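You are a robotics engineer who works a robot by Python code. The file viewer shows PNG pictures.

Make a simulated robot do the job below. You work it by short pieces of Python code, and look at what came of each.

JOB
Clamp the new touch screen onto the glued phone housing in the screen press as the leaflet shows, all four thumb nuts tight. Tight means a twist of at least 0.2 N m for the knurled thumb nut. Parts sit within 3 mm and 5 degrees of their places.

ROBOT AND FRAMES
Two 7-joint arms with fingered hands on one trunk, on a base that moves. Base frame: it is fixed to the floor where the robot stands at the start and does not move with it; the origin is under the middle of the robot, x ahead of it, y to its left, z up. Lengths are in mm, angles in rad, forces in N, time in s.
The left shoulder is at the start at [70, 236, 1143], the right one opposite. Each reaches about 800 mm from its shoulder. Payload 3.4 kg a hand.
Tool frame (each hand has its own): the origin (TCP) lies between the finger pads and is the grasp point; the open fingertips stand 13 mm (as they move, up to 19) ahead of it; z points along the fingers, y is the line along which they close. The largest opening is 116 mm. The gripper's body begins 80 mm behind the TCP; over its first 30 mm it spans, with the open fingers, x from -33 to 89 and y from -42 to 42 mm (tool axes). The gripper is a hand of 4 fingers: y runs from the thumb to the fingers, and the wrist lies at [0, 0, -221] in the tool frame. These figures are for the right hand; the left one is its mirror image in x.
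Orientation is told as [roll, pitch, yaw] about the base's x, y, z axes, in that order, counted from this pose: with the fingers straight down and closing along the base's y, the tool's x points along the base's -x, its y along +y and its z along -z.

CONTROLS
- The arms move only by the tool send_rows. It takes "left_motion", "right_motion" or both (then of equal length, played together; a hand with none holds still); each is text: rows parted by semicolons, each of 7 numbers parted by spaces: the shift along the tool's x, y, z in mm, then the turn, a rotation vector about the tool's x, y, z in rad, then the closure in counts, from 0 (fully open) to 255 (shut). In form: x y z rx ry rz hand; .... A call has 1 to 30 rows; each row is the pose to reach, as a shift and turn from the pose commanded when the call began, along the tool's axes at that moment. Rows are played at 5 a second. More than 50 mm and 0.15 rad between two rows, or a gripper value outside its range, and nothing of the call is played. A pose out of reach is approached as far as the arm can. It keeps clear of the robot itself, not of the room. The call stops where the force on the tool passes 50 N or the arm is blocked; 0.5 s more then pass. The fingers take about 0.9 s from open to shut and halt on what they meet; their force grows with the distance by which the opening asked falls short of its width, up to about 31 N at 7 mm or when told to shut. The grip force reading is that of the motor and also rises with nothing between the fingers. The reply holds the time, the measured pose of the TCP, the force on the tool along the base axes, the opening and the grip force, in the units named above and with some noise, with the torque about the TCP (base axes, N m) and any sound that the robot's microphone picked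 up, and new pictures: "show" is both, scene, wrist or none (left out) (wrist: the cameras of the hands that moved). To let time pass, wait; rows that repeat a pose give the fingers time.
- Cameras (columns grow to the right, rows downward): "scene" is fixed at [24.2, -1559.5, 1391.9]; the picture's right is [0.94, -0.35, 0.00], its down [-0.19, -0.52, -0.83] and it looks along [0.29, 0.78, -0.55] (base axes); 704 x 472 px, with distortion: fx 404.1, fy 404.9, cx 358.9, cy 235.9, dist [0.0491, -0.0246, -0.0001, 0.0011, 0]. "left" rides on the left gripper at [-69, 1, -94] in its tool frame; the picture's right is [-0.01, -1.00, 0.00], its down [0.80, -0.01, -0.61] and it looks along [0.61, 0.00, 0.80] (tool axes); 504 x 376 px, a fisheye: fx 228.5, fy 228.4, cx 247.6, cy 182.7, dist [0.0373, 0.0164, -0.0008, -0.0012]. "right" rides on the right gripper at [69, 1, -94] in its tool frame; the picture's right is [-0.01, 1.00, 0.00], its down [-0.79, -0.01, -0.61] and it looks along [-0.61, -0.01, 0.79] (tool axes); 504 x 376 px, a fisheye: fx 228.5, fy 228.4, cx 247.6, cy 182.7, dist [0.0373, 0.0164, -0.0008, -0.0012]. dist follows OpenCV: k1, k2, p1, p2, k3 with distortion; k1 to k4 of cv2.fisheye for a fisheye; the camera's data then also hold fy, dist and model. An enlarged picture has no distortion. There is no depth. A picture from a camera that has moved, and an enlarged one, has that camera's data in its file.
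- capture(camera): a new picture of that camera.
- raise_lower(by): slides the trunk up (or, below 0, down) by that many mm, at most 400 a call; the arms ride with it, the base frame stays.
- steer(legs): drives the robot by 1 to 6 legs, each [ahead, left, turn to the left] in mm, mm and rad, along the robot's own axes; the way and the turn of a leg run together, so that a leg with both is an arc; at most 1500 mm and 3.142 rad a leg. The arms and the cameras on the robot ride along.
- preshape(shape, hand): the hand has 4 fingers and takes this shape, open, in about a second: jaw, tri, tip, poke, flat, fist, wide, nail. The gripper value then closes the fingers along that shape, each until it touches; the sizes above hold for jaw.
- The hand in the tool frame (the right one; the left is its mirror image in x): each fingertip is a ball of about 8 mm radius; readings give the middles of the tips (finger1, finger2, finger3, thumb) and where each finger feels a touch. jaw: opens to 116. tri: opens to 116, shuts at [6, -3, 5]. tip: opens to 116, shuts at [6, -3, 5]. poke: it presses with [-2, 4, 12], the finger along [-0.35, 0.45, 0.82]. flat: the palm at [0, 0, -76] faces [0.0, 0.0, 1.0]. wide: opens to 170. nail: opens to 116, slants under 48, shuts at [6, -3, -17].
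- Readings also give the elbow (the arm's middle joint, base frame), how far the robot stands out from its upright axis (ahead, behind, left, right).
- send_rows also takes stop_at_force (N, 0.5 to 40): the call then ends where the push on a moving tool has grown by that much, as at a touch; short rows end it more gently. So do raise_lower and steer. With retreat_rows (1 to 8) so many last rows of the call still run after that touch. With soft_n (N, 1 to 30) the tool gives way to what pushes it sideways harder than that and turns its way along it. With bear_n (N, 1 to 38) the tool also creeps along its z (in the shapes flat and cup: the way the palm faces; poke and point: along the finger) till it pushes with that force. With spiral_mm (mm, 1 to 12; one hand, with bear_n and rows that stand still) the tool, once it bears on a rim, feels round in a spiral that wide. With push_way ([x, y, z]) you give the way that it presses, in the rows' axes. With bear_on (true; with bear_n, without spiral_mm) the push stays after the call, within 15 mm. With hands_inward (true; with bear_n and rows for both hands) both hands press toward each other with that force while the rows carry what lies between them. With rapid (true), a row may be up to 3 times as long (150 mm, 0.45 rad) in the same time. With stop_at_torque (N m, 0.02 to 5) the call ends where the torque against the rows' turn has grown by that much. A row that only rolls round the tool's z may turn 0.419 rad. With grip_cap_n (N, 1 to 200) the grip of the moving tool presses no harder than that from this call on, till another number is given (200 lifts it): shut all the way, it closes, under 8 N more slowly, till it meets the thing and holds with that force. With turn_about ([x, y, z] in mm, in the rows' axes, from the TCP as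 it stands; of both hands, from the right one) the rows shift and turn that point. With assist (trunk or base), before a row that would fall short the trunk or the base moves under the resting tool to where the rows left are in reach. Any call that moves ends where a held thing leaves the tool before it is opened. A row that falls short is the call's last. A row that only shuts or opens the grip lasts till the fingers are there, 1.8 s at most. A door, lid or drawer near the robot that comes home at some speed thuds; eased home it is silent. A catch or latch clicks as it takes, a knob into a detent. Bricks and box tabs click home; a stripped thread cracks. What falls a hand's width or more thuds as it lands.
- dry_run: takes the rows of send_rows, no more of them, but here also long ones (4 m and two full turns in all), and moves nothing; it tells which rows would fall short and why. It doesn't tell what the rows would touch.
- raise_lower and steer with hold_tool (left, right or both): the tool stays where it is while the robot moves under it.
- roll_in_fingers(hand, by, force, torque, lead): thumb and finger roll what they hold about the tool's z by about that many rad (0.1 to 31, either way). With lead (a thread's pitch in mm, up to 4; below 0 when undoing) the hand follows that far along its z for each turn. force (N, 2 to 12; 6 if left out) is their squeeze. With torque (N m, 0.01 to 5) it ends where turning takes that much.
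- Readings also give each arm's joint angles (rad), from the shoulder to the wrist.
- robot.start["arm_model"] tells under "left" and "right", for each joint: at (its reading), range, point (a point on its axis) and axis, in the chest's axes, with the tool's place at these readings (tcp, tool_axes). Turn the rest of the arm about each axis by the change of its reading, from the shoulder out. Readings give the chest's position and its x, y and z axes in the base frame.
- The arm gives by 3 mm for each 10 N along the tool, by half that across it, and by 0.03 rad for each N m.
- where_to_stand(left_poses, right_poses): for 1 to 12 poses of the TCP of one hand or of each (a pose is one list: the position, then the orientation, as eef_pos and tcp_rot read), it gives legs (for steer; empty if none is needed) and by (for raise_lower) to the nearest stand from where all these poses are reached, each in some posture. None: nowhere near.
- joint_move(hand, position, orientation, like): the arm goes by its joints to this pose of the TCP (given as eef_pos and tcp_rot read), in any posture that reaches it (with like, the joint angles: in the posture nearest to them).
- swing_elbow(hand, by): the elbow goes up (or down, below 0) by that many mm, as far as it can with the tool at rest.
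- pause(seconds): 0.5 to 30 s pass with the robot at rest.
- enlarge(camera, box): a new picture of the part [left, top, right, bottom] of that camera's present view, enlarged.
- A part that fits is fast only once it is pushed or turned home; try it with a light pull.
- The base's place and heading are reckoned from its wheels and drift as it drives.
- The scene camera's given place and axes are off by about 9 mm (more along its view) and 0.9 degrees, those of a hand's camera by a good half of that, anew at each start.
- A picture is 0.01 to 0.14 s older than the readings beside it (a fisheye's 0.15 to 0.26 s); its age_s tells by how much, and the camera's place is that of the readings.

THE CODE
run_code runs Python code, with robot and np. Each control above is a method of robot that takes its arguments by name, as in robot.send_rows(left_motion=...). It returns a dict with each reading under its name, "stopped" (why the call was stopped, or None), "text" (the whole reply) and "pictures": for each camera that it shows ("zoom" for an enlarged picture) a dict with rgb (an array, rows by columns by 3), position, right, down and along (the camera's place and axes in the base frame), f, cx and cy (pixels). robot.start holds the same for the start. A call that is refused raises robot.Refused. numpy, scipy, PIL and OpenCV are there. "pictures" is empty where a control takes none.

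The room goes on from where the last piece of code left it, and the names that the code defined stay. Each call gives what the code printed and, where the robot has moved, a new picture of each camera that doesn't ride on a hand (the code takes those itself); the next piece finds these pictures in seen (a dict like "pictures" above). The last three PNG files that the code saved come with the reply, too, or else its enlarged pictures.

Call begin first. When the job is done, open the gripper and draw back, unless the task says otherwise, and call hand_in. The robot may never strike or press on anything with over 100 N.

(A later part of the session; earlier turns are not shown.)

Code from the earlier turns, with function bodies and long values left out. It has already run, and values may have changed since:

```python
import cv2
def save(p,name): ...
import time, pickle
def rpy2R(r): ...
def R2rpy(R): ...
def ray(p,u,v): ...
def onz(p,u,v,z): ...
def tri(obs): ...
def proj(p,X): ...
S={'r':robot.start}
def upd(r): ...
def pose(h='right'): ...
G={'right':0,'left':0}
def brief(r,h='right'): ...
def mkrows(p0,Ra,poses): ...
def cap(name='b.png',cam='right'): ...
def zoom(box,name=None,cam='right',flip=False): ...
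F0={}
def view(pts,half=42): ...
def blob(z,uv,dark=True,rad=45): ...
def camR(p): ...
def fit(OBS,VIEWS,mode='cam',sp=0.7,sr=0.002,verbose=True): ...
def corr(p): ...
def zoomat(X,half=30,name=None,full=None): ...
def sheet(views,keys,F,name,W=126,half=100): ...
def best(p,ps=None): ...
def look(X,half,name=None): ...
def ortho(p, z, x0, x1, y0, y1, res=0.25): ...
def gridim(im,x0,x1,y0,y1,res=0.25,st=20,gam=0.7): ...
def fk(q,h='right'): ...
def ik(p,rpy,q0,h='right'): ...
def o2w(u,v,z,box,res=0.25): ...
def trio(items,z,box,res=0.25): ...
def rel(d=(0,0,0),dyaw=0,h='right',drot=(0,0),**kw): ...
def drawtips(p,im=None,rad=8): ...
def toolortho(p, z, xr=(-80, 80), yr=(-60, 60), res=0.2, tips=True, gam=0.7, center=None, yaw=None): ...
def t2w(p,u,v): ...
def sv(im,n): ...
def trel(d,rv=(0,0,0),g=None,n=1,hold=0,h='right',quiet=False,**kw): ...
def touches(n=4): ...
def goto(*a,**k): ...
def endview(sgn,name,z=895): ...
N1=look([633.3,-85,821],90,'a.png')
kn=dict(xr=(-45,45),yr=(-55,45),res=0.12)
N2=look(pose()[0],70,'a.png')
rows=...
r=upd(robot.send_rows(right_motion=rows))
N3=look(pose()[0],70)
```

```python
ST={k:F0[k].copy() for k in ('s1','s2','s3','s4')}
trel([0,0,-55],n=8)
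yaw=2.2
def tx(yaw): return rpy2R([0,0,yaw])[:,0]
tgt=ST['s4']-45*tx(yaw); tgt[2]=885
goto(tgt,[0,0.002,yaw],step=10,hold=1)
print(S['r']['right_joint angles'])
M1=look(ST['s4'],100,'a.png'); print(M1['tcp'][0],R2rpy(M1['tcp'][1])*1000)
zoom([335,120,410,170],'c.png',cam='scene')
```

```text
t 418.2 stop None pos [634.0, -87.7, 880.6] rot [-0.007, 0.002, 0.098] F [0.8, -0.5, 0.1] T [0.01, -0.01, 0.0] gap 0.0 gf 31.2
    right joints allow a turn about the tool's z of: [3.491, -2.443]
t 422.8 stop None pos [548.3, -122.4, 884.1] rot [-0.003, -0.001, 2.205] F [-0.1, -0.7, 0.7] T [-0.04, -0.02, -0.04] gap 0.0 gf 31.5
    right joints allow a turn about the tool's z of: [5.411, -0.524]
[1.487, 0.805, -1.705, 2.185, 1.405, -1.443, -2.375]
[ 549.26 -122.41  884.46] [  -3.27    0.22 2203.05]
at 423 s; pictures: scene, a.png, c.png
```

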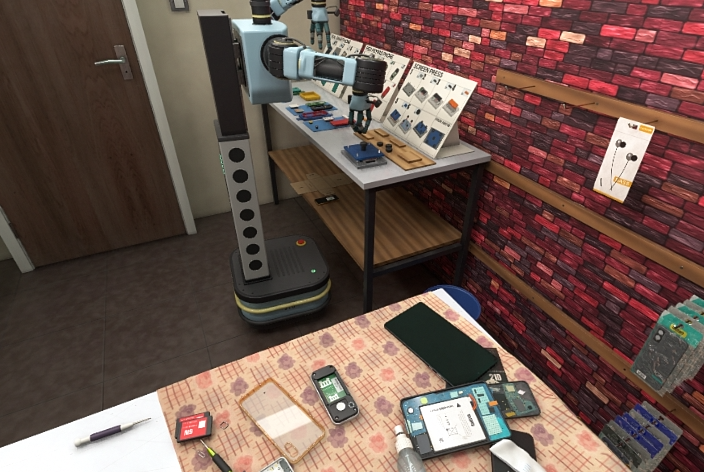

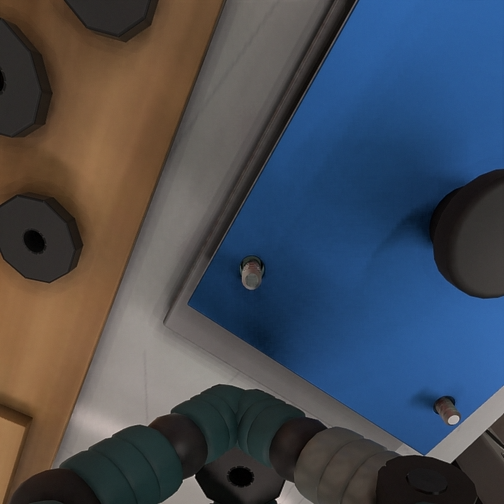

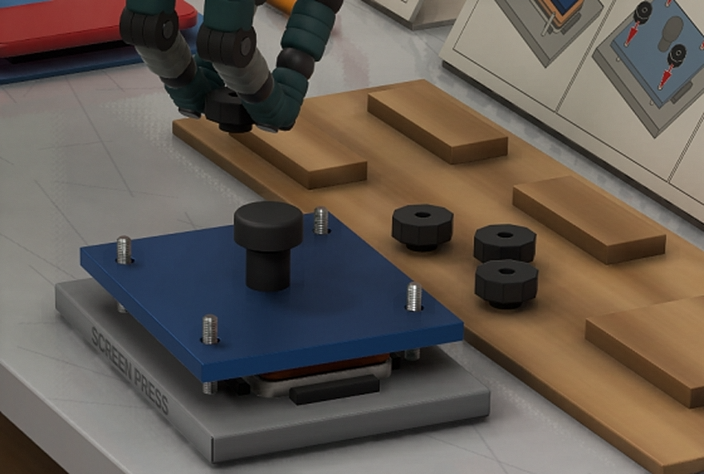

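```python
def studview(name,zs=845.5,xc=35):
    P,R=pose(); X=P+R[:,0]*xc; X[2]=zs
    p=look(X,42); sv(toolortho(p,zs,xr=(xc-15,xc+15),yr=(-15,15),res=0.05,tips=False),name); print('tcp',p['tcp'][0],R2rpy(p['tcp'][1])*1000); return p
def nutview(name,dz=1.2):
    P,R=pose(); p=look(P,42); sv(toolortho(p,p['tcp'][0][2]-dz,xr=(-15,15),yr=(-15,15),res=0.05,tips=False,gam=0.5),name); return p
trel([10,0,19],n=5,hold=2)
M2=studview('a.png'); M3=nutview('b.png')
```

```text
t 425.0 stop None pos [555.4, -130.1, 865.6] rot [-0.003, -0.001, 2.204] F [0.3, -0.3, -0.2] T [0.02, -0.01, 0.01] gap 0.0 gf 31.5
    right joints allow a turn about the tool's z of: [5.411, -0.524]
tcp [ 556.12 -131.38  865.54] [  -3.09   -0.18 2202.62]
at 426 s; pictures: scene, a.png, b.png
```

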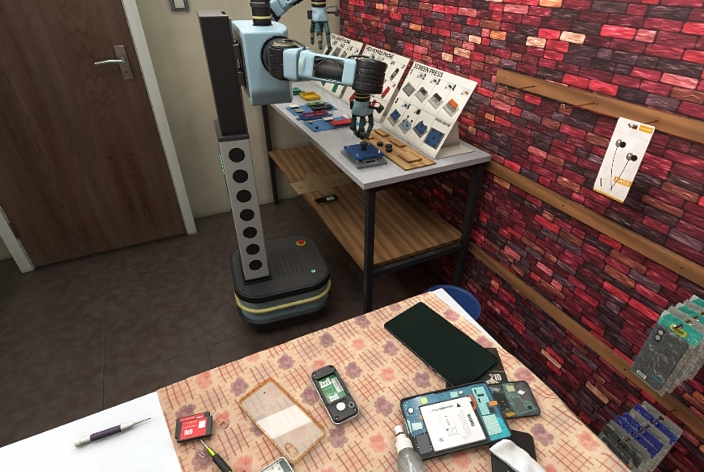

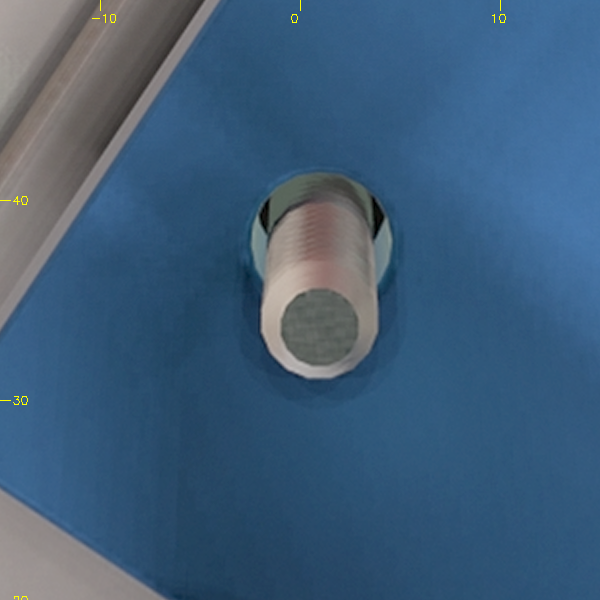

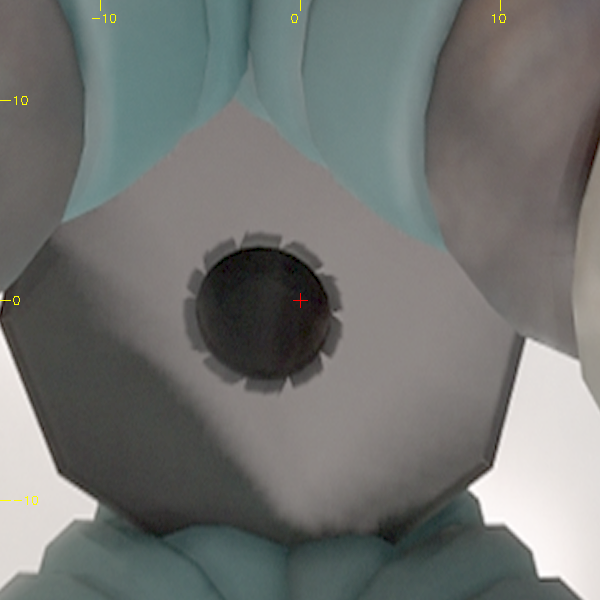

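```python
trel([34.3,2.85,0],n=6,hold=2)
zoom([355,135,391,159],'a.png',cam='scene')
r=trel([0,0,12],n=20,stop_at_force=2)
M3=nutview('b.png')
zoom([355,135,391,159],'c.png',cam='scene')
```

```text
t 427.7 stop None pos [571.9, -159.3, 865.7] rot [-0.003, -0.003, 2.205] F [-0.8, -0.1, 0.1] T [-0.01, 0.0, -0.01] gap 0.0 gf 30.8
    right joints allow a turn about the tool's z of: [5.585, -0.349]
t 432.5 stop stopped in row 20 (right hand): the force on the tool changed by as much as was asked; the commanded pose now lies on the row's line, as far along as the tool got pos [572.7, -159.8, 853.8] rot [-0.003, -0.001, 2.204] F [1.2, 1.5, -1.0] T [-0.02, 0.0, -0.04] gap 0.0 gf 31.3
    right joints allow a turn about the tool's z of: [5.585, -0.349] | stopped in row 20 (right hand): the force on the tool changed by as much as was asked; the commanded pose now lies on the row's line, as far along as the tool got
at 433 s; pictures: scene, a.png, b.png, c.png
```

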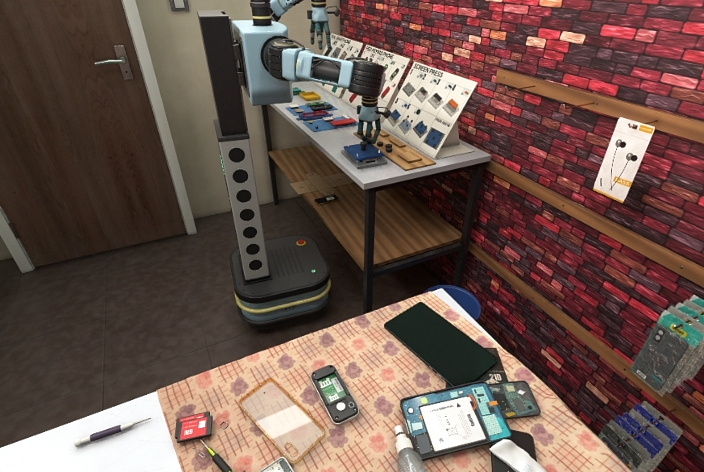

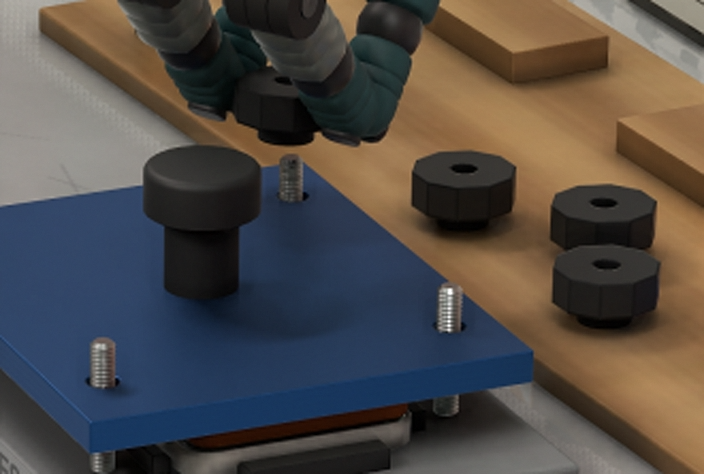

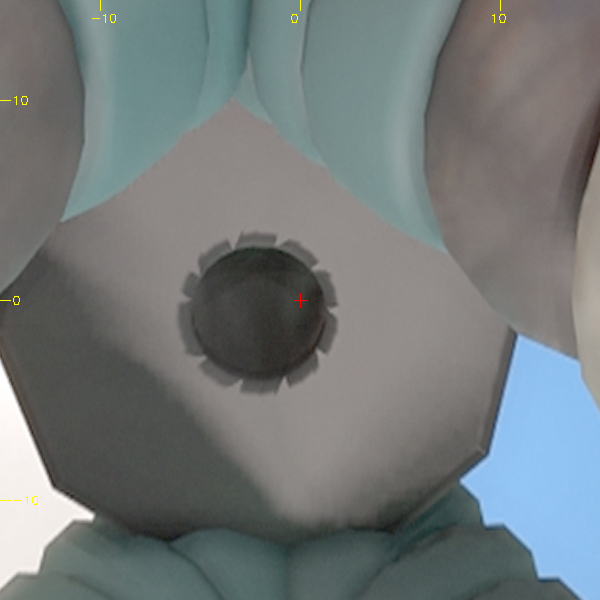

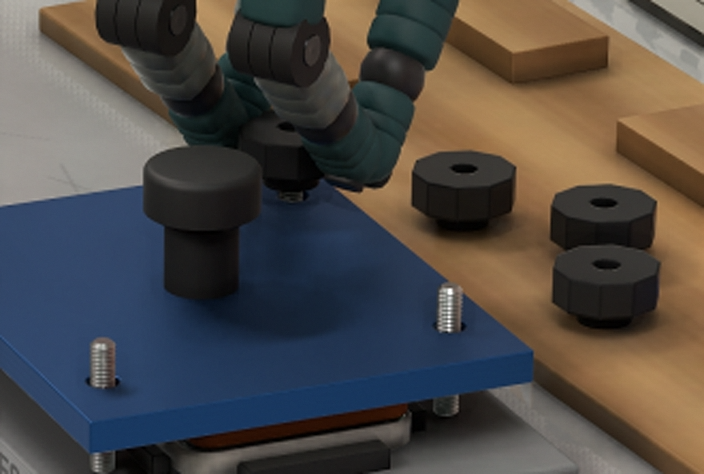

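```python
def fm(t=1.5,quiet=False):
    r=upd(robot.pause(seconds=t)); P,R=pose(); F=np.array(r['right_force']); T=np.array(r['right_torque'])
    if not quiet: print('pos',P,'Ftool',R.T@F,'Ttool',np.round(R.T@T,3).tolist())
    return R.T@F,R.T@T
F,T=fm(2)
trel([F[0]*0.25,F[1]*0.25,0],n=1,hold=1)
F,T=fm(2)
r=trel([0,0,4],n=10,stop_at_force=2.5)
F,T=fm(2)
M3=nutview('b.png')
zoom([355,135,391,159],'c.png',cam='scene')
```

```text
pos [ 572.6 -159.9  853.8] Ftool [-0.8  -1.95  0.11] Ttool [0.006, -0.008, -0.03]
t 435.5 stop None pos [572.8, -159.8, 854.0] rot [-0.003, -0.001, 2.204] F [-0.5, 3.0, -2.4] T [-0.02, -0.04, -0.01] gap 0.0 gf 31.5
    right joints allow a turn about the tool's z of: [5.585, -0.349]
pos [ 572.9 -159.8  854. ] Ftool [-1.76  0.2   2.1 ] Ttool [-0.006, 0.008, 0.01]
t 439.2 stop stopped in row 6 (right hand): the force on the tool changed by as much as was asked; the commanded pose now lies on the row's line, as far along as the tool got pos [573.1, -159.5, 853.7] rot [-0.003, -0.001, 2.204] F [-2.8, 1.7, 1.2] T [0.01, 0.02, -0.02] gap 0.0 gf 31.1
    right joints allow a turn about the tool's z of: [5.585, -0.349] | stopped in row 6 (right hand): the force on the tool changed by as much as was asked; the commanded pose now lies on the row's line, as far along as the tool got
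pos [ 573.  -159.5  853.7] Ftool [-2.81  0.79 -1.3 ] Ttool [0.012, -0.016, 0.02]
at 442 s; pictures: scene, b.png, c.png
```

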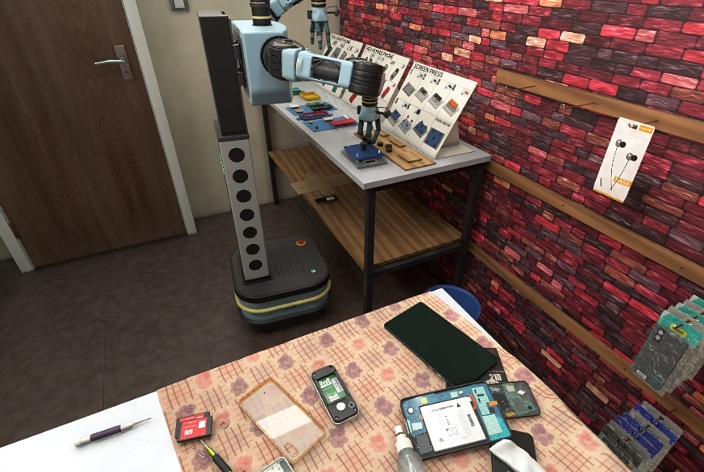

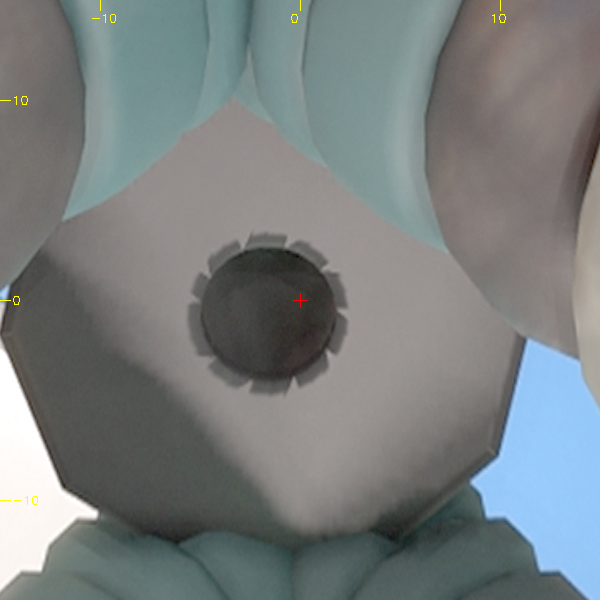

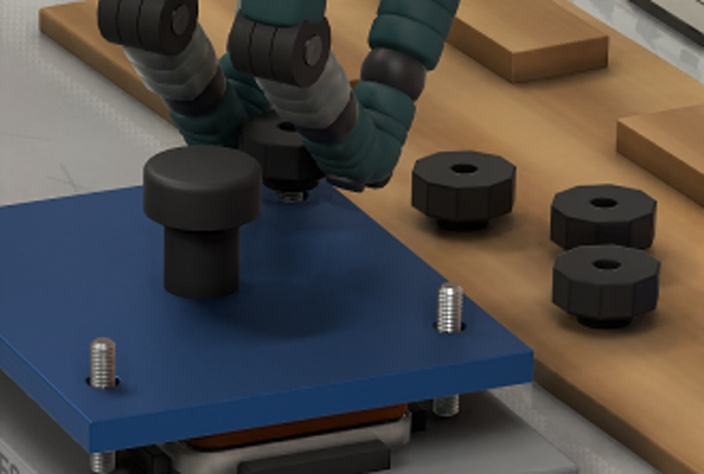

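```python
def turn(ang,c=(0,0),lead=1.0,st=0.2,g=None,hold=1,quiet=False,dxy=(0,0),**kw):
    if g is None: g=G['right']
    G['right']=g
    n=int(np.ceil(abs(ang)/st)); rows=['%.2f %.2f %.3f 0 0 %.4f %d'%(dxy[0]*i/n,dxy[1]*i/n,lead*ang*i/n/2/np.pi,ang*i/n,g) for i in list(range(1,n+1))+[n]*hold]
    if c[0] or c[1]: kw['turn_about']=[float(c[0]),float(c[1]),0.]
    r=upd(robot.send_rows(right_motion='; '.join(rows),**kw))
    if not quiet: brief(r)
    return r
trel([-0.5,0.1,0],hold=1,quiet=True); fm(1)
for i in range(2):
    turn(1.2,(-0.4,-1.7),st=0.12,stop_at_torque=0.15); fm(1.5)
M3=nutview('b.png')
zoom([355,135,391,159],'c.png',cam='scene')
```

```text
pos [ 572.7 -159.6  853.7] Ftool [-0.99 -0.85 -1.3 ] Ttool [-0.016, -0.012, 0.01]
t 446.3 stop None pos [572.5, -156.9, 852.7] rot [0.001, -0.001, 1.002] F [3.6, -2.3, 1.6] T [-0.04, -0.03, 0.05] gap 0.0 gf 31.5
    right joints allow a turn about the tool's z of: [4.363, -1.571]
pos [ 572.5 -156.9  852.7] Ftool [-0.16 -3.94 -1.  ] Ttool [-0.003, -0.022, -0.04]
t 450.3 stop None pos [575.7, -155.6, 853.1] rot [0.007, -0.003, -0.194] F [2.3, -0.2, 0.1] T [0.01, 0.0, 0.05] gap 0.0 gf 30.9
    right joints allow a turn about the tool's z of: [3.142, -2.793]
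pos [ 575.7 -155.7  853.1] Ftool [-2.19 -0.8   0.6 ] Ttool [0.027, -0.016, -0.01]
at 452 s; pictures: scene, b.png, c.png
```

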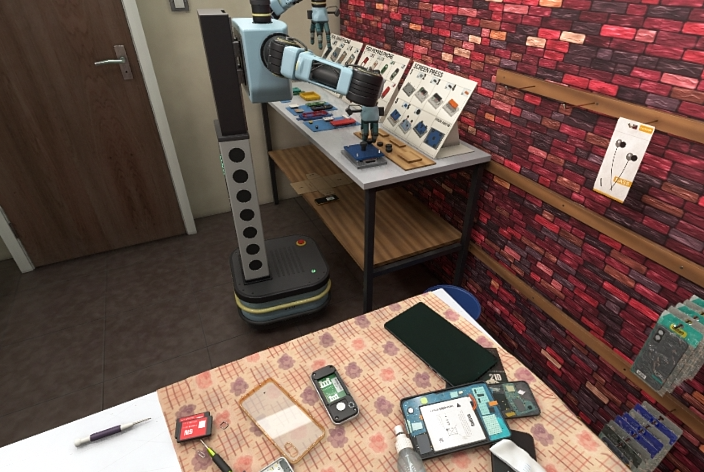

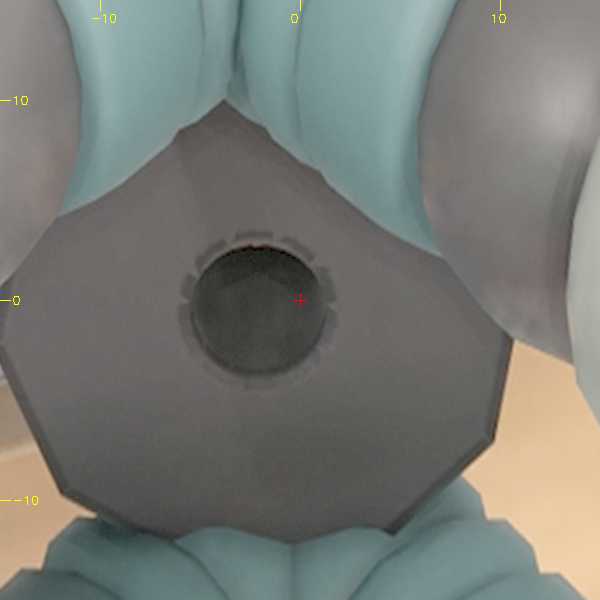

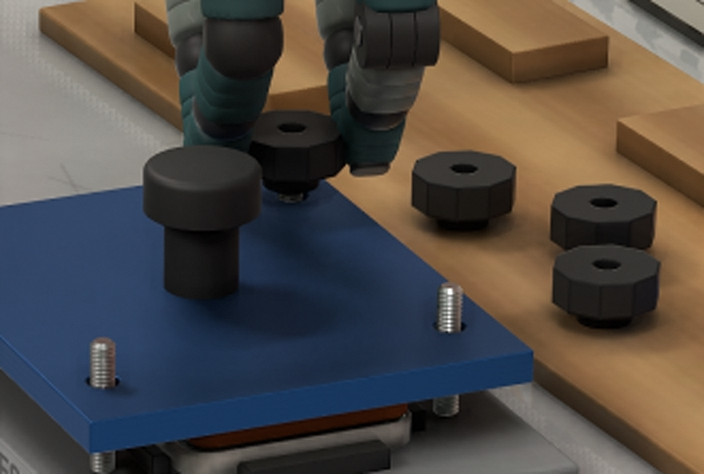

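```python
trel([-0.3,-0.1,0],hold=0,quiet=True)
for i in range(2):
    turn(1.2,(-0.4,-1.8),st=0.12,stop_at_torque=0.15); fm(1.5)
trel([0,0,0],g=222,hold=3); fm(1)
M3=nutview('b.png')
zoom([355,135,391,159],'c.png',cam='scene'); print(S['r']['right_elbow'],S['r']['right_fingertips'])
```

```text
t 455.4 stop None pos [575.3, -158.6, 853.4] rot [0.002, 0.001, -1.396] F [1.1, -4.5, 1.1] T [-0.02, 0.0, 0.06] gap 0.0 gf 30.9
    right joints allow a turn about the tool's z of: [1.92, -4.014]
pos [ 575.4 -158.6  853.4] Ftool [-4.66 -0.62 -1.21] Ttool [0.033, -0.014, -0.06]
t 459.4 stop None pos [575.2, -159.4, 852.1] rot [0.0, -0.001, -2.599] F [-0.2, -3.2, -0.6] T [-0.03, 0.05, 0.03] gap 0.0 gf 31.1
    right joints allow a turn about the tool's z of: [1.047, -5.236]
pos [ 575.2 -159.4  852.1] Ftool [-2.18  1.49  0.5 ] Ttool [-0.003, -0.014, -0.02]
t 462.5 stop None pos [574.3, -157.8, 852.6] rot [0.0, -0.001, -2.599] F [0.2, 0.1, -0.4] T [0.02, -0.05, -0.01] gap 14.9 gf 0.1
    right joints allow a turn about the tool's z of: [1.047, -5.236]
pos [ 574.2 -157.8  852.6] Ftool [-0.55  0.14 -0.5 ] Ttool [0.012, 0.019, 0.01]
[440.3, -431.9, 1101.1] [[18.8, 16.1, 5.1], [-19.3, 15.9, 5.4], [-19.5, -16.3, 4.2], [18.9, -15.2, 4.9]]
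at 464 s; pictures: scene, b.png, c.png
```

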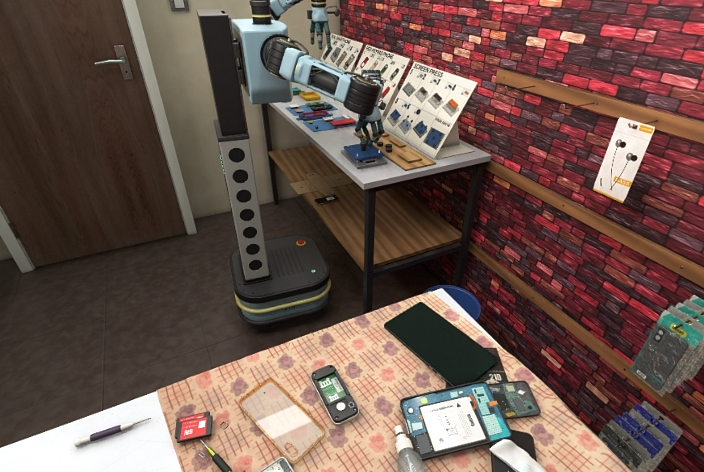

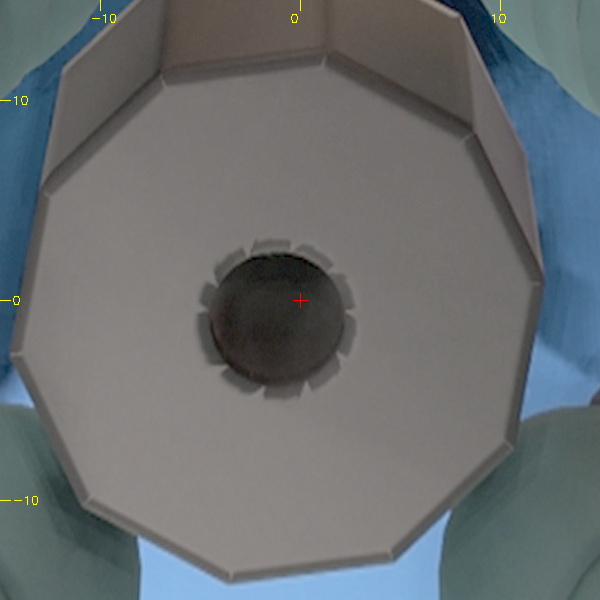

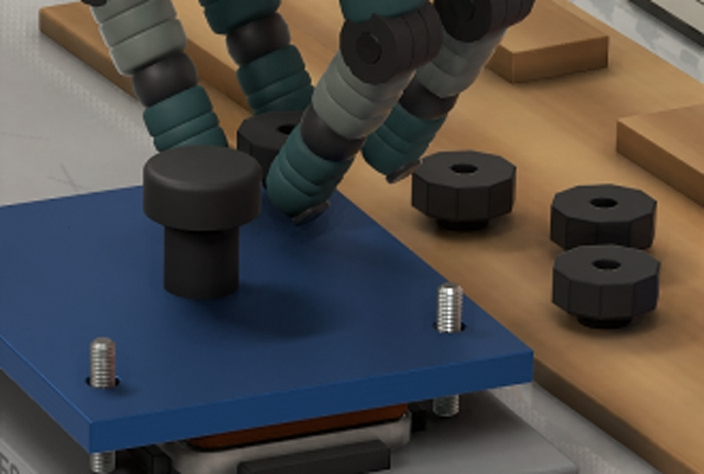

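```python
def findnut(dz=1.2,name=None,show=True):
    P,R=pose(); p=look(P,42); im=toolortho(p,p['tcp'][0][2]-dz,xr=(-18,18),yr=(-18,18),res=0.1,tips=False,gam=1.0)
    z={'rgb':im}; 
    O,ex,ey,xr,yr,res=p['O']
    # redo without overlay
    A=np.arange(18,-18,-0.1);B=np.arange(-18,18,0.1);Bm,Am=np.meshgrid(B,A)
    uv=proj(p,(O+Am[...,None]*ex+Bm[...,None]*ey).reshape(-1,3)).reshape(*Am.shape,2).astype(np.float32)
    im=cv2.remap(p['rgb'],uv[...,0],uv[...,1],cv2.INTER_CUBIC)
    g=cv2.GaussianBlur(im.astype(np.float32).mean(2),(0,0),1.5)
    yy,xx=np.mgrid[-50:51,-50:51]; rr=np.hypot(xx,yy)
    k=((rr>34)&(rr<48))/((rr>34)&(rr<48)).sum()-((rr>22)&(rr<32))/((rr>22)&(rr<32)).sum()
    sc=cv2.filter2D(np.log(g+5),-1,k.astype(np.float32)); m=np.zeros_like(sc); m[120:240,120:240]=1
    v,u=np.unravel_index(np.argmax(sc*m),sc.shape)
    c=np.array([18-v*0.1,-18+u*0.1])
    if name:
        im=(255*(im/255.)**0.5).astype(np.uint8); cv2.circle(im,(int(u),int(v)),33,(255,0,0),1); cv2.circle(im,(int(u),int(v)),132,(255,0,0),1); cv2.drawMarker(im,(180,180),(255,255,0),0,10); sv(cv2.resize(im,(540,540)),name)
    if show: print('nut',c,'score',round(float(sc[v,u]),2))
    return c
trel([0,-1.2,-0.5],hold=1,quiet=True)
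turn(-2.4,lead=0,st=0.3,hold=1); findnut(name='a.png')
turn(-2.4,lead=0,st=0.3,hold=1); c=findnut(name='b.png')
```

```text
t 466.8 stop None pos [575.5, -158.5, 852.9] rot [0.001, 0.0, -0.196] F [-0.1, -0.1, 0.1] T [0.02, 0.0, -0.02] gap 14.9 gf 0.1
    right joints allow a turn about the tool's z of: [3.142, -2.793]
nut [-0.4 -0.3] score 0.93
t 469.8 stop None pos [574.8, -157.8, 851.9] rot [-0.002, -0.001, 2.205] F [0.3, -0.2, 0.5] T [-0.03, -0.03, 0.02] gap 14.9 gf 0.1
    right joints allow a turn about the tool's z of: [5.585, -0.349]
nut [ 0.  -0.3] score 1.41
at 470 s; pictures: scene, a.png, b.png
```

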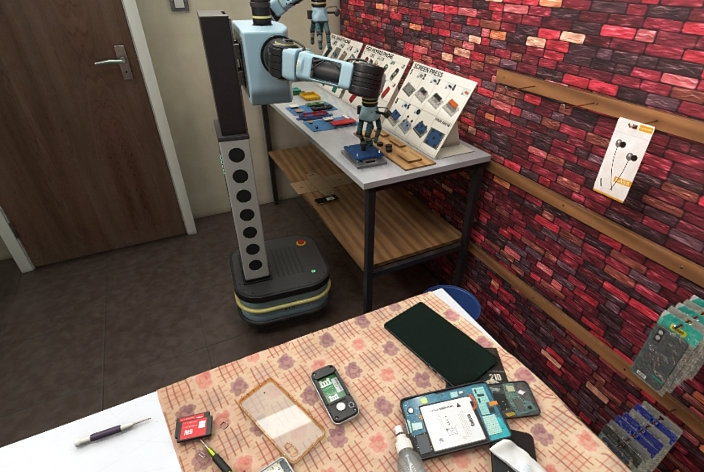

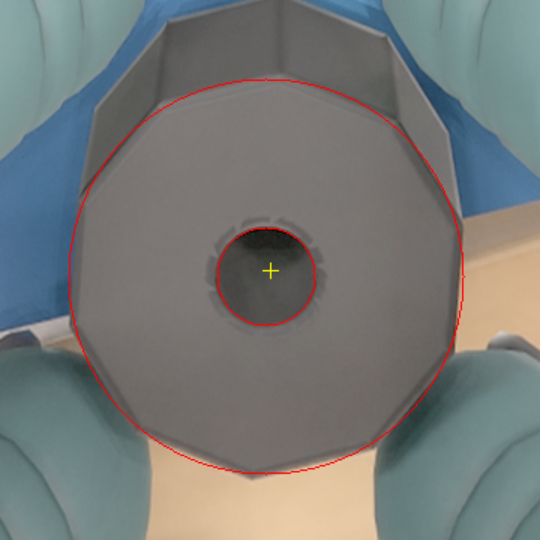

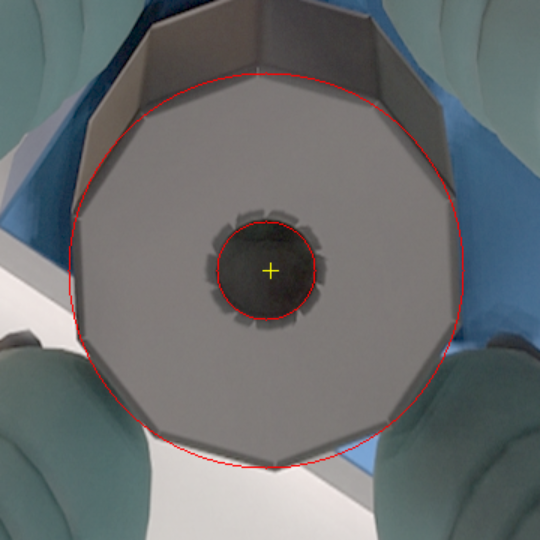

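```python
def yawnow(): return S['r']['right_tcp_rot'][2]
def stroke(total=4.8,seg=1.2,tq=0.12,gc=255):
    trel([0,0,0],g=gc,hold=2,quiet=True); F,T0=fm(1,True)
    done=0; out=[]
    while done<total-1e-6:
        y0=yawnow(); r=turn(seg,st=0.15,stop_at_torque=tq,quiet=True); done+=seg
        F,T=fm(1,True); out.append((round(yawnow(),2),np.round(F,1).tolist(),round(T[2],3)))
        if r['stopped'] or np.abs(F).max()>12 or T[2]<-0.09:
            print('  stop:',r['stopped']); print('  ',out); return True
    print('  ',out); return False
def rewind(y=2.2,name=None,dz=1.2):
    trel([0,0,0],g=222,hold=2,quiet=True)
    a=-(y-yawnow())
    if abs(a)>0.02: turn(a,lead=0,st=0.3,hold=1,quiet=True)
    c=findnut(dz,name)
    if abs(c[1])>0.5: trel([0,c[1]*0.8,0],hold=1,quiet=True)
    return c
for i in range(2):
    s=stroke()
    if s: break
    rewind(name='a.png')
zoom([355,135,391,159],'c.png',cam='scene'); brief(S['r'])
```

```text
[(1.0, [-1.2, -0.6, -0.1], np.float64(0.01)), (-0.2, [-0.1, -3.7, -0.7], np.float64(-0.02)), (-1.4, [-0.2, -2.3, -0.4], np.float64(-0.03)), (-2.6, [-3.0, -2.2, -0.2], np.float64(-0.05))]
nut [-0.6  0. ] score 1.42
   [(1.0, [-0.6, -0.8, 0.8], np.float64(0.01)), (-0.2, [-1.4, -2.6, -1.0], np.float64(0.02)), (-1.4, [-4.0, -1.8, -0.9], np.float64(0.0)), (-2.6, [-3.2, -1.0, -0.4], np.float64(-0.02))]
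nut [ 0.  -0.2] score 1.37
t 513.0 stop None pos [574.1, -157.1, 850.7] rot [0.001, -0.001, 2.197] F [0.2, -0.2, 0.8] T [0.02, -0.01, 0.0] gap 15.8 gf 0.0
at 513 s; pictures: scene, a.png, c.png
```

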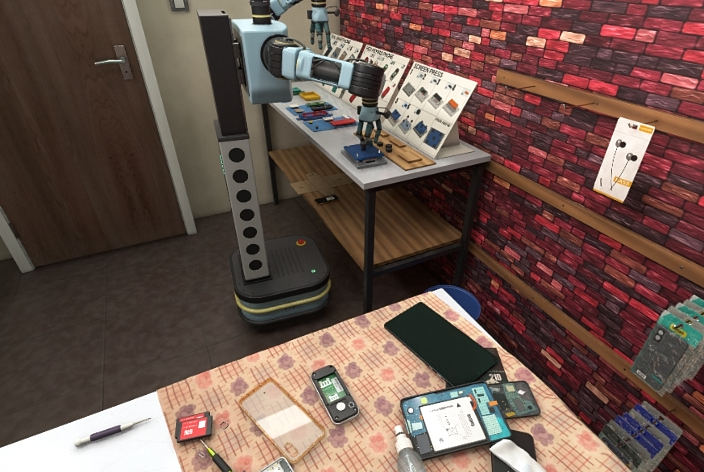

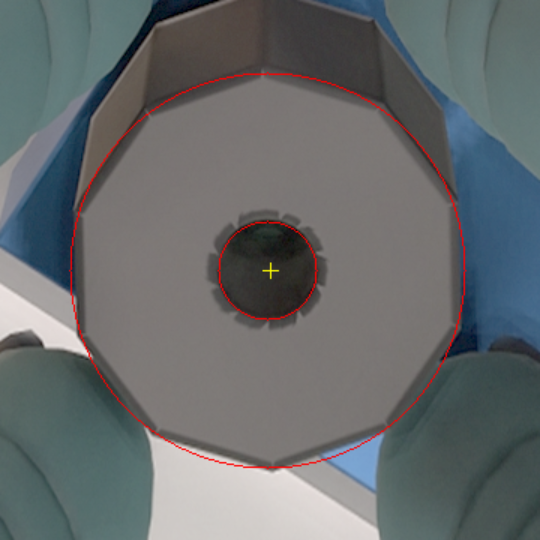

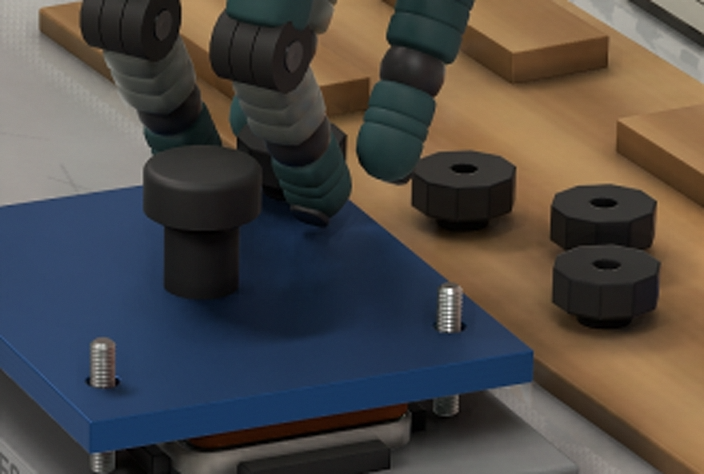

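```python
trel([0,0,-40],n=5,hold=0)
goto([637.5,-121,890],[0,0.002,0.63],g=212,step=25)
zoom([355,135,391,159],'c.png',cam='scene')
goto([637.5,-121,845],[0,0.002,0.63],step=12,hold=2)
N1=look(pose()[0]+[0,0,-24],90); print(N1['tcp'][0],R2rpy(N1['tcp'][1])*1000)
sv(toolortho(N1,821,**kn),'b.png')
```

```text
t 514.4 stop None pos [573.7, -158.3, 891.7] rot [0.0, -0.001, 2.195] F [0.7, -0.3, 0.1] T [-0.03, -0.01, -0.01] gap 15.8 gf 0.0
    right joints allow a turn about the tool's z of: [5.585, -0.349]
t 518.0 stop None pos [636.8, -119.3, 888.6] rot [0.001, -0.002, 0.633] F [-0.1, 1.1, -0.3] T [0.01, -0.01, -0.02] gap 20.0 gf 0.2
    right joints allow a turn about the tool's z of: [4.014, -1.92]
t 519.3 stop None pos [638.2, -120.7, 846.9] rot [-0.004, 0.007, 0.635] F [0.6, -0.8, -0.5] T [0.0, -0.01, 0.01] gap 20.0 gf 0.0
    right joints allow a turn about the tool's z of: [4.363, -1.92]
[ 639.   -121.59  847.07] [ -3.44   4.84 634.04]
at 520 s; pictures: scene, c.png, b.png
```

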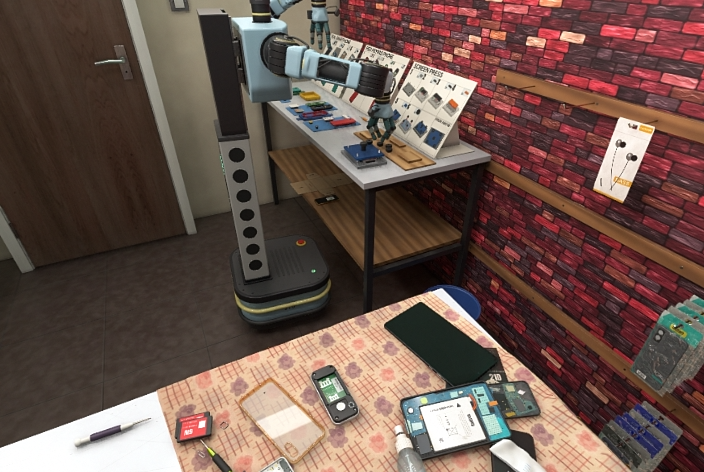

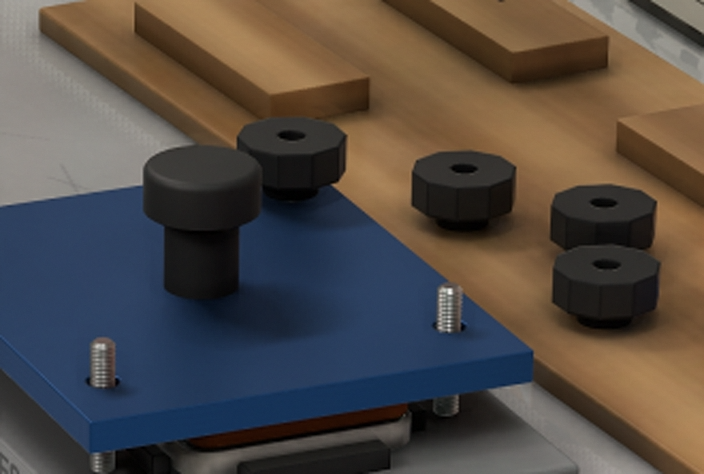

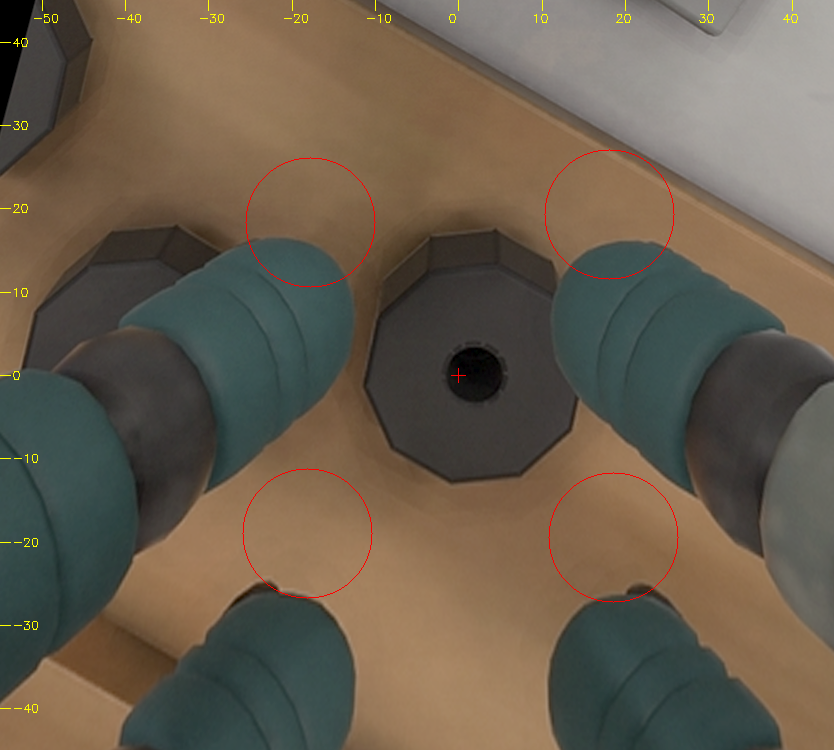

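```python
def picknut(dx,dy,dth,dzz):
    trel([dx,dy,dzz-15],rv=(0,0,dth),g=218,n=4,hold=2)
    trel([0,0,15],n=10,hold=1,stop_at_force=3)
    c=findnut(1.2,'a.png')
    if abs(c[1])>0.4: trel([0,c[1],0],hold=1,quiet=True)
    for g in (232,244,255): r=trel([0,0,0],g=g,hold=2,quiet=(g!=244))
    print(r['right_fingertips'])
    trel([0,0,-5],n=4,hold=2)
    rows='; '.join('%g %g %g 0 0 0 255'%(x,y,z) for x,y,z in [(2,0,0),(-2,0,-3),(2,2,0),(0,0,-3),(0,0,0),(0,0,0)])
    upd(robot.send_rows(right_motion=rows))
    c=findnut(1.2,'b.png'); zoom([360,135,400,162],'c.png',cam='scene'); return c
c=picknut(0.1,1.9,-0.08,25.1)
```

```text
t 521.0 stop None pos [638.6, -120.9, 834.0] rot [0.001, 0.0, 0.708] F [0.5, 0.0, -0.9] T [0.01, -0.02, -0.01] gap 16.1 gf 0.0
    right joints allow a turn about the tool's z of: [4.189, -1.745]
t 523.4 stop None pos [637.2, -121.0, 821.6] rot [0.001, 0.0, 0.708] F [-0.1, 0.2, -0.1] T [-0.01, 0.02, 0.01] gap 16.3 gf 0.0
    right joints allow a turn about the tool's z of: [4.189, -1.745]
nut [-0.9  0.8] score 1.13
t 526.6 stop stopped in row 2 (right hand): the held thing left the tool; the commanded pose is now the measured one pos [637.3, -121.5, 820.1] rot [0.001, 0.0, 0.708] F [-0.7, 0.4, 0.2] T [0.04, 0.01, 0.02] gap 5.4 gf 0.1
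    right joints allow a turn about the tool's z of: [4.189, -1.745] | stopped in row 2 (right hand): the held thing left the tool; the commanded pose is now the measured one | right_touch: [-, [-20.0, 11.4, 14.4], -, -]
[[19.0, 3.2, 4.1], [-18.9, 3.0, 4.2], [-18.9, -2.7, 2.4], [19.1, -3.3, 2.4]]
t 529.0 stop None pos [637.1, -121.2, 826.7] rot [0.001, 0.001, 0.709] F [-0.9, 0.2, -0.1] T [0.04, 0.01, 0.04] gap 0.1 gf 30.9
    right joints allow a turn about the tool's z of: [4.189, -1.745]
nut [-1.5 -0.2] score 1.07
at 531 s; pictures: scene, a.png, b.png, c.png
```

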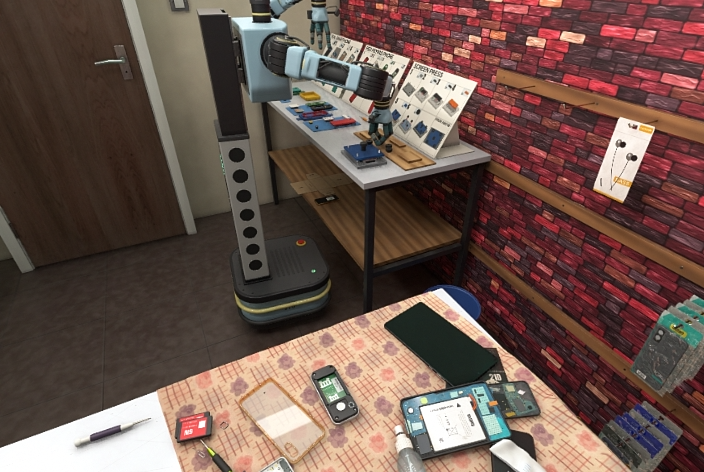

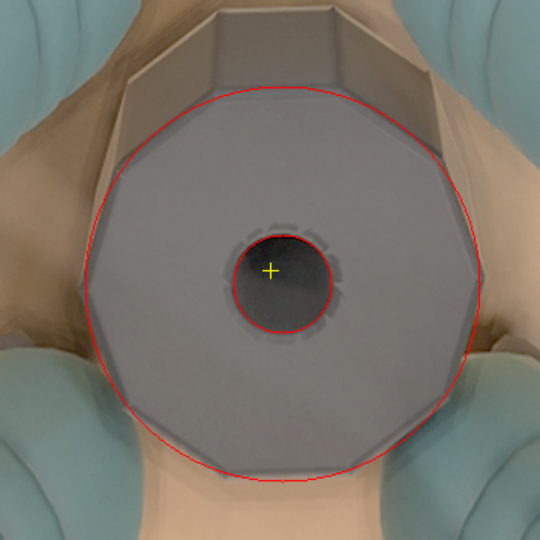

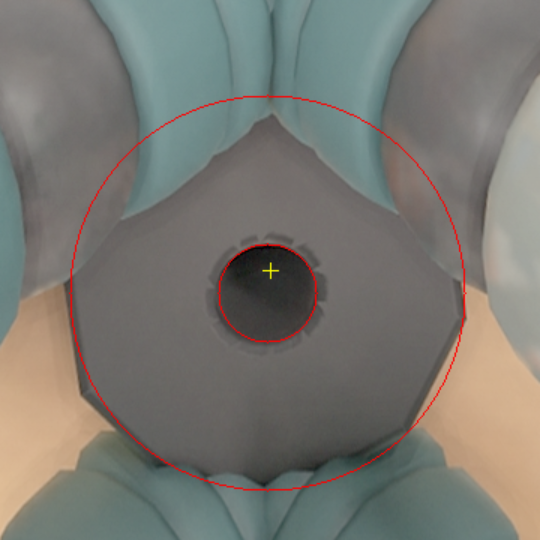

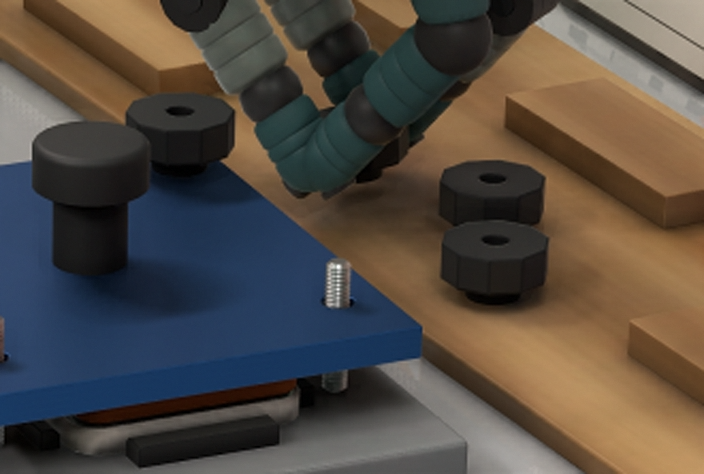

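```python
trel([0,0,-12],n=4,hold=1); c=findnut(-0.5,'b.png')
assert abs(c[0])<1.5 and abs(c[1])<2
trel([0,0,-55],n=8)
def tostud(k,yaw=2.2):
    tgt=ST[k]-35*tx(yaw); tgt[2]=893
    goto(tgt,[0,0.001,yaw],step=12,hold=1)
    trel([0,0,27],n=6,hold=2,stop_at_force=3)
    return studview('a.png')
M2=tostud('s1'); c=findnut(-0.5,'b.png'); print(S['r']['right_joint angles'],S['r']['right_elbow'])
```

```text
t 532.1 stop None pos [637.8, -122.1, 837.2] rot [0.002, 0.003, 0.706] F [-0.8, 0.1, -0.1] T [0.0, -0.01, 0.01] gap 0.1 gf 31.2
    right joints allow a turn about the tool's z of: [4.189, -1.745]
nut [-0.2 -0.2] score 0.9
t 534.7 stop None pos [636.0, -119.7, 893.0] rot [0.002, 0.003, 0.706] F [-0.8, 0.7, 0.3] T [0.0, 0.0, 0.01] gap 0.1 gf 31.4
    right joints allow a turn about the tool's z of: [4.189, -1.745]
t 538.4 stop None pos [485.2, -220.4, 892.2] rot [-0.006, 0.002, 2.112] F [0.0, 0.0, 0.0] T [-0.01, 0.02, -0.04] gap 0.1 gf 30.9
    right hand out of reach, approached as far as the arm can: row 17 (row 17: joint 4 at its end (1 is at the shoulder); short by 13.0 mm and 0.087 rad) | right joints allow a turn about the tool's z of: [5.411, -0.524]
t 538.4 stop None pos [485.2, -220.4, 892.2] rot [-0.006, 0.002, 2.112] F [0.0, 0.0, 0.0] T [-0.01, 0.02, -0.04] gap 0.1 gf 30.9
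    right hand out of reach, approached as far as the arm can: row 17 (row 17: joint 4 at its end (1 is at the shoulder); short by 13.0 mm and 0.087 rad) | right joints allow a turn about the tool's z of: [5.411, -0.524]
Traceback (most recent call last):
  File "code91", line 10, in <module>
    M2=tostud('s1'); c=findnut(-0.5,'b.png'); print(S['r']['right_joint angles'],S['r']['right_elbow'])
  File "code91", line 7, in tostud
    goto(tgt,[0,0.001,yaw],step=12,hold=1)
    ~~~~^^^^^^^^^^^^^^^^^^^^^^^^^^^^^^^^^^
  File "code46", line 4, in goto
    r=_g2(*a,**k)
  File "code30", line 19, in goto
    if 'out of reach' in r['text']: brief(r,h); raise RuntimeError('short')
                                                ^^^^^^^^^^^^^^^^^^^^^^^^^^^
RuntimeError: short
at 538 s; pictures: scene, b.png
```

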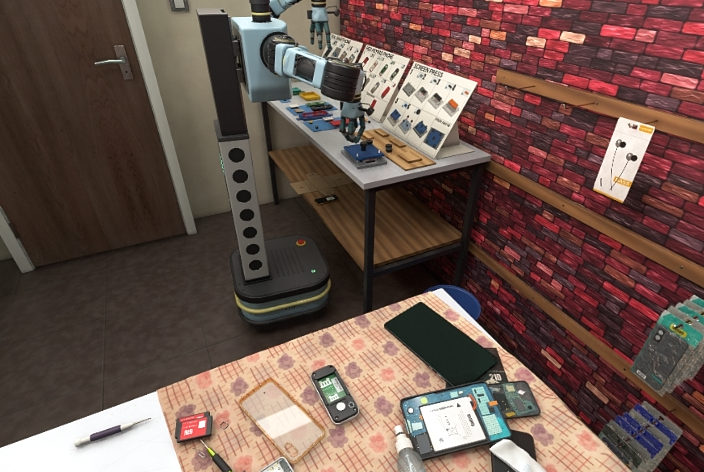

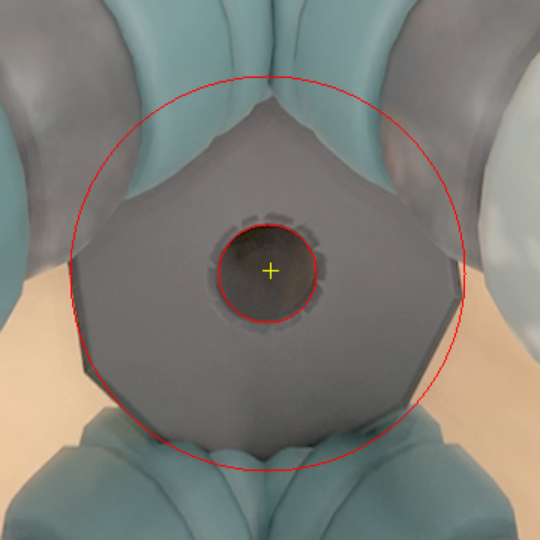

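```python
goto([515,-220,895],None)
r=upd(robot.raise_lower(by=120,hold_tool='right')); brief(r); print(r['chest position'],r['right_joint angles'],r['right_elbow'])
c=findnut(-0.5,'b.png')
M2=tostud('s1'); c=findnut(-0.5,'b.png'); print(S['r']['right_joint angles'],S['r']['right_elbow'])
```

```text
t 539.3 stop None pos [513.8, -220.5, 896.2] rot [0.0, -0.004, 2.114] F [-0.6, 0.5, -0.2] T [-0.02, -0.01, 0.03] gap 0.1 gf 31.1
    right joints allow a turn about the tool's z of: [5.411, -0.349]
t 541.7 stop None pos [513.0, -221.2, 894.0] rot [0.0, -0.003, 2.114] F [0.3, 0.4, -0.3] T [0.01, 0.02, 0.0] gap 0.1 gf 31.5
[188.5, -1.1, 1294.5] [1.251, 1.127, -1.883, 2.211, 1.075, -1.192, -2.48] [392.8, -472.1, 1242.0]
nut [-0.2 -0.1] score 1.46
t 543.9 stop None pos [470.9, -223.7, 893.9] rot [0.002, -0.002, 2.199] F [-0.2, -0.3, -0.4] T [-0.03, -0.03, -0.01] gap 0.1 gf 31.0
    right joints allow a turn about the tool's z of: [5.585, -0.524]
t 545.6 stop None pos [472.3, -225.1, 867.2] rot [0.001, 0.006, 2.201] F [-0.3, 0.1, 0.2] T [-0.02, 0.01, 0.03] gap 0.1 gf 31.1
    right joints allow a turn about the tool's z of: [5.585, -0.524]
tcp [ 471.87 -226.26  867.15] [  -1.1     4.89 2199.11]
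nut [-0.2 -0.1] score 1.25
[1.161, 1.164, -1.951, 2.278, 0.897, -1.143, -2.47] [376.7, -476.8, 1233.1]
at 547 s; pictures: scene, a.png, b.png
```

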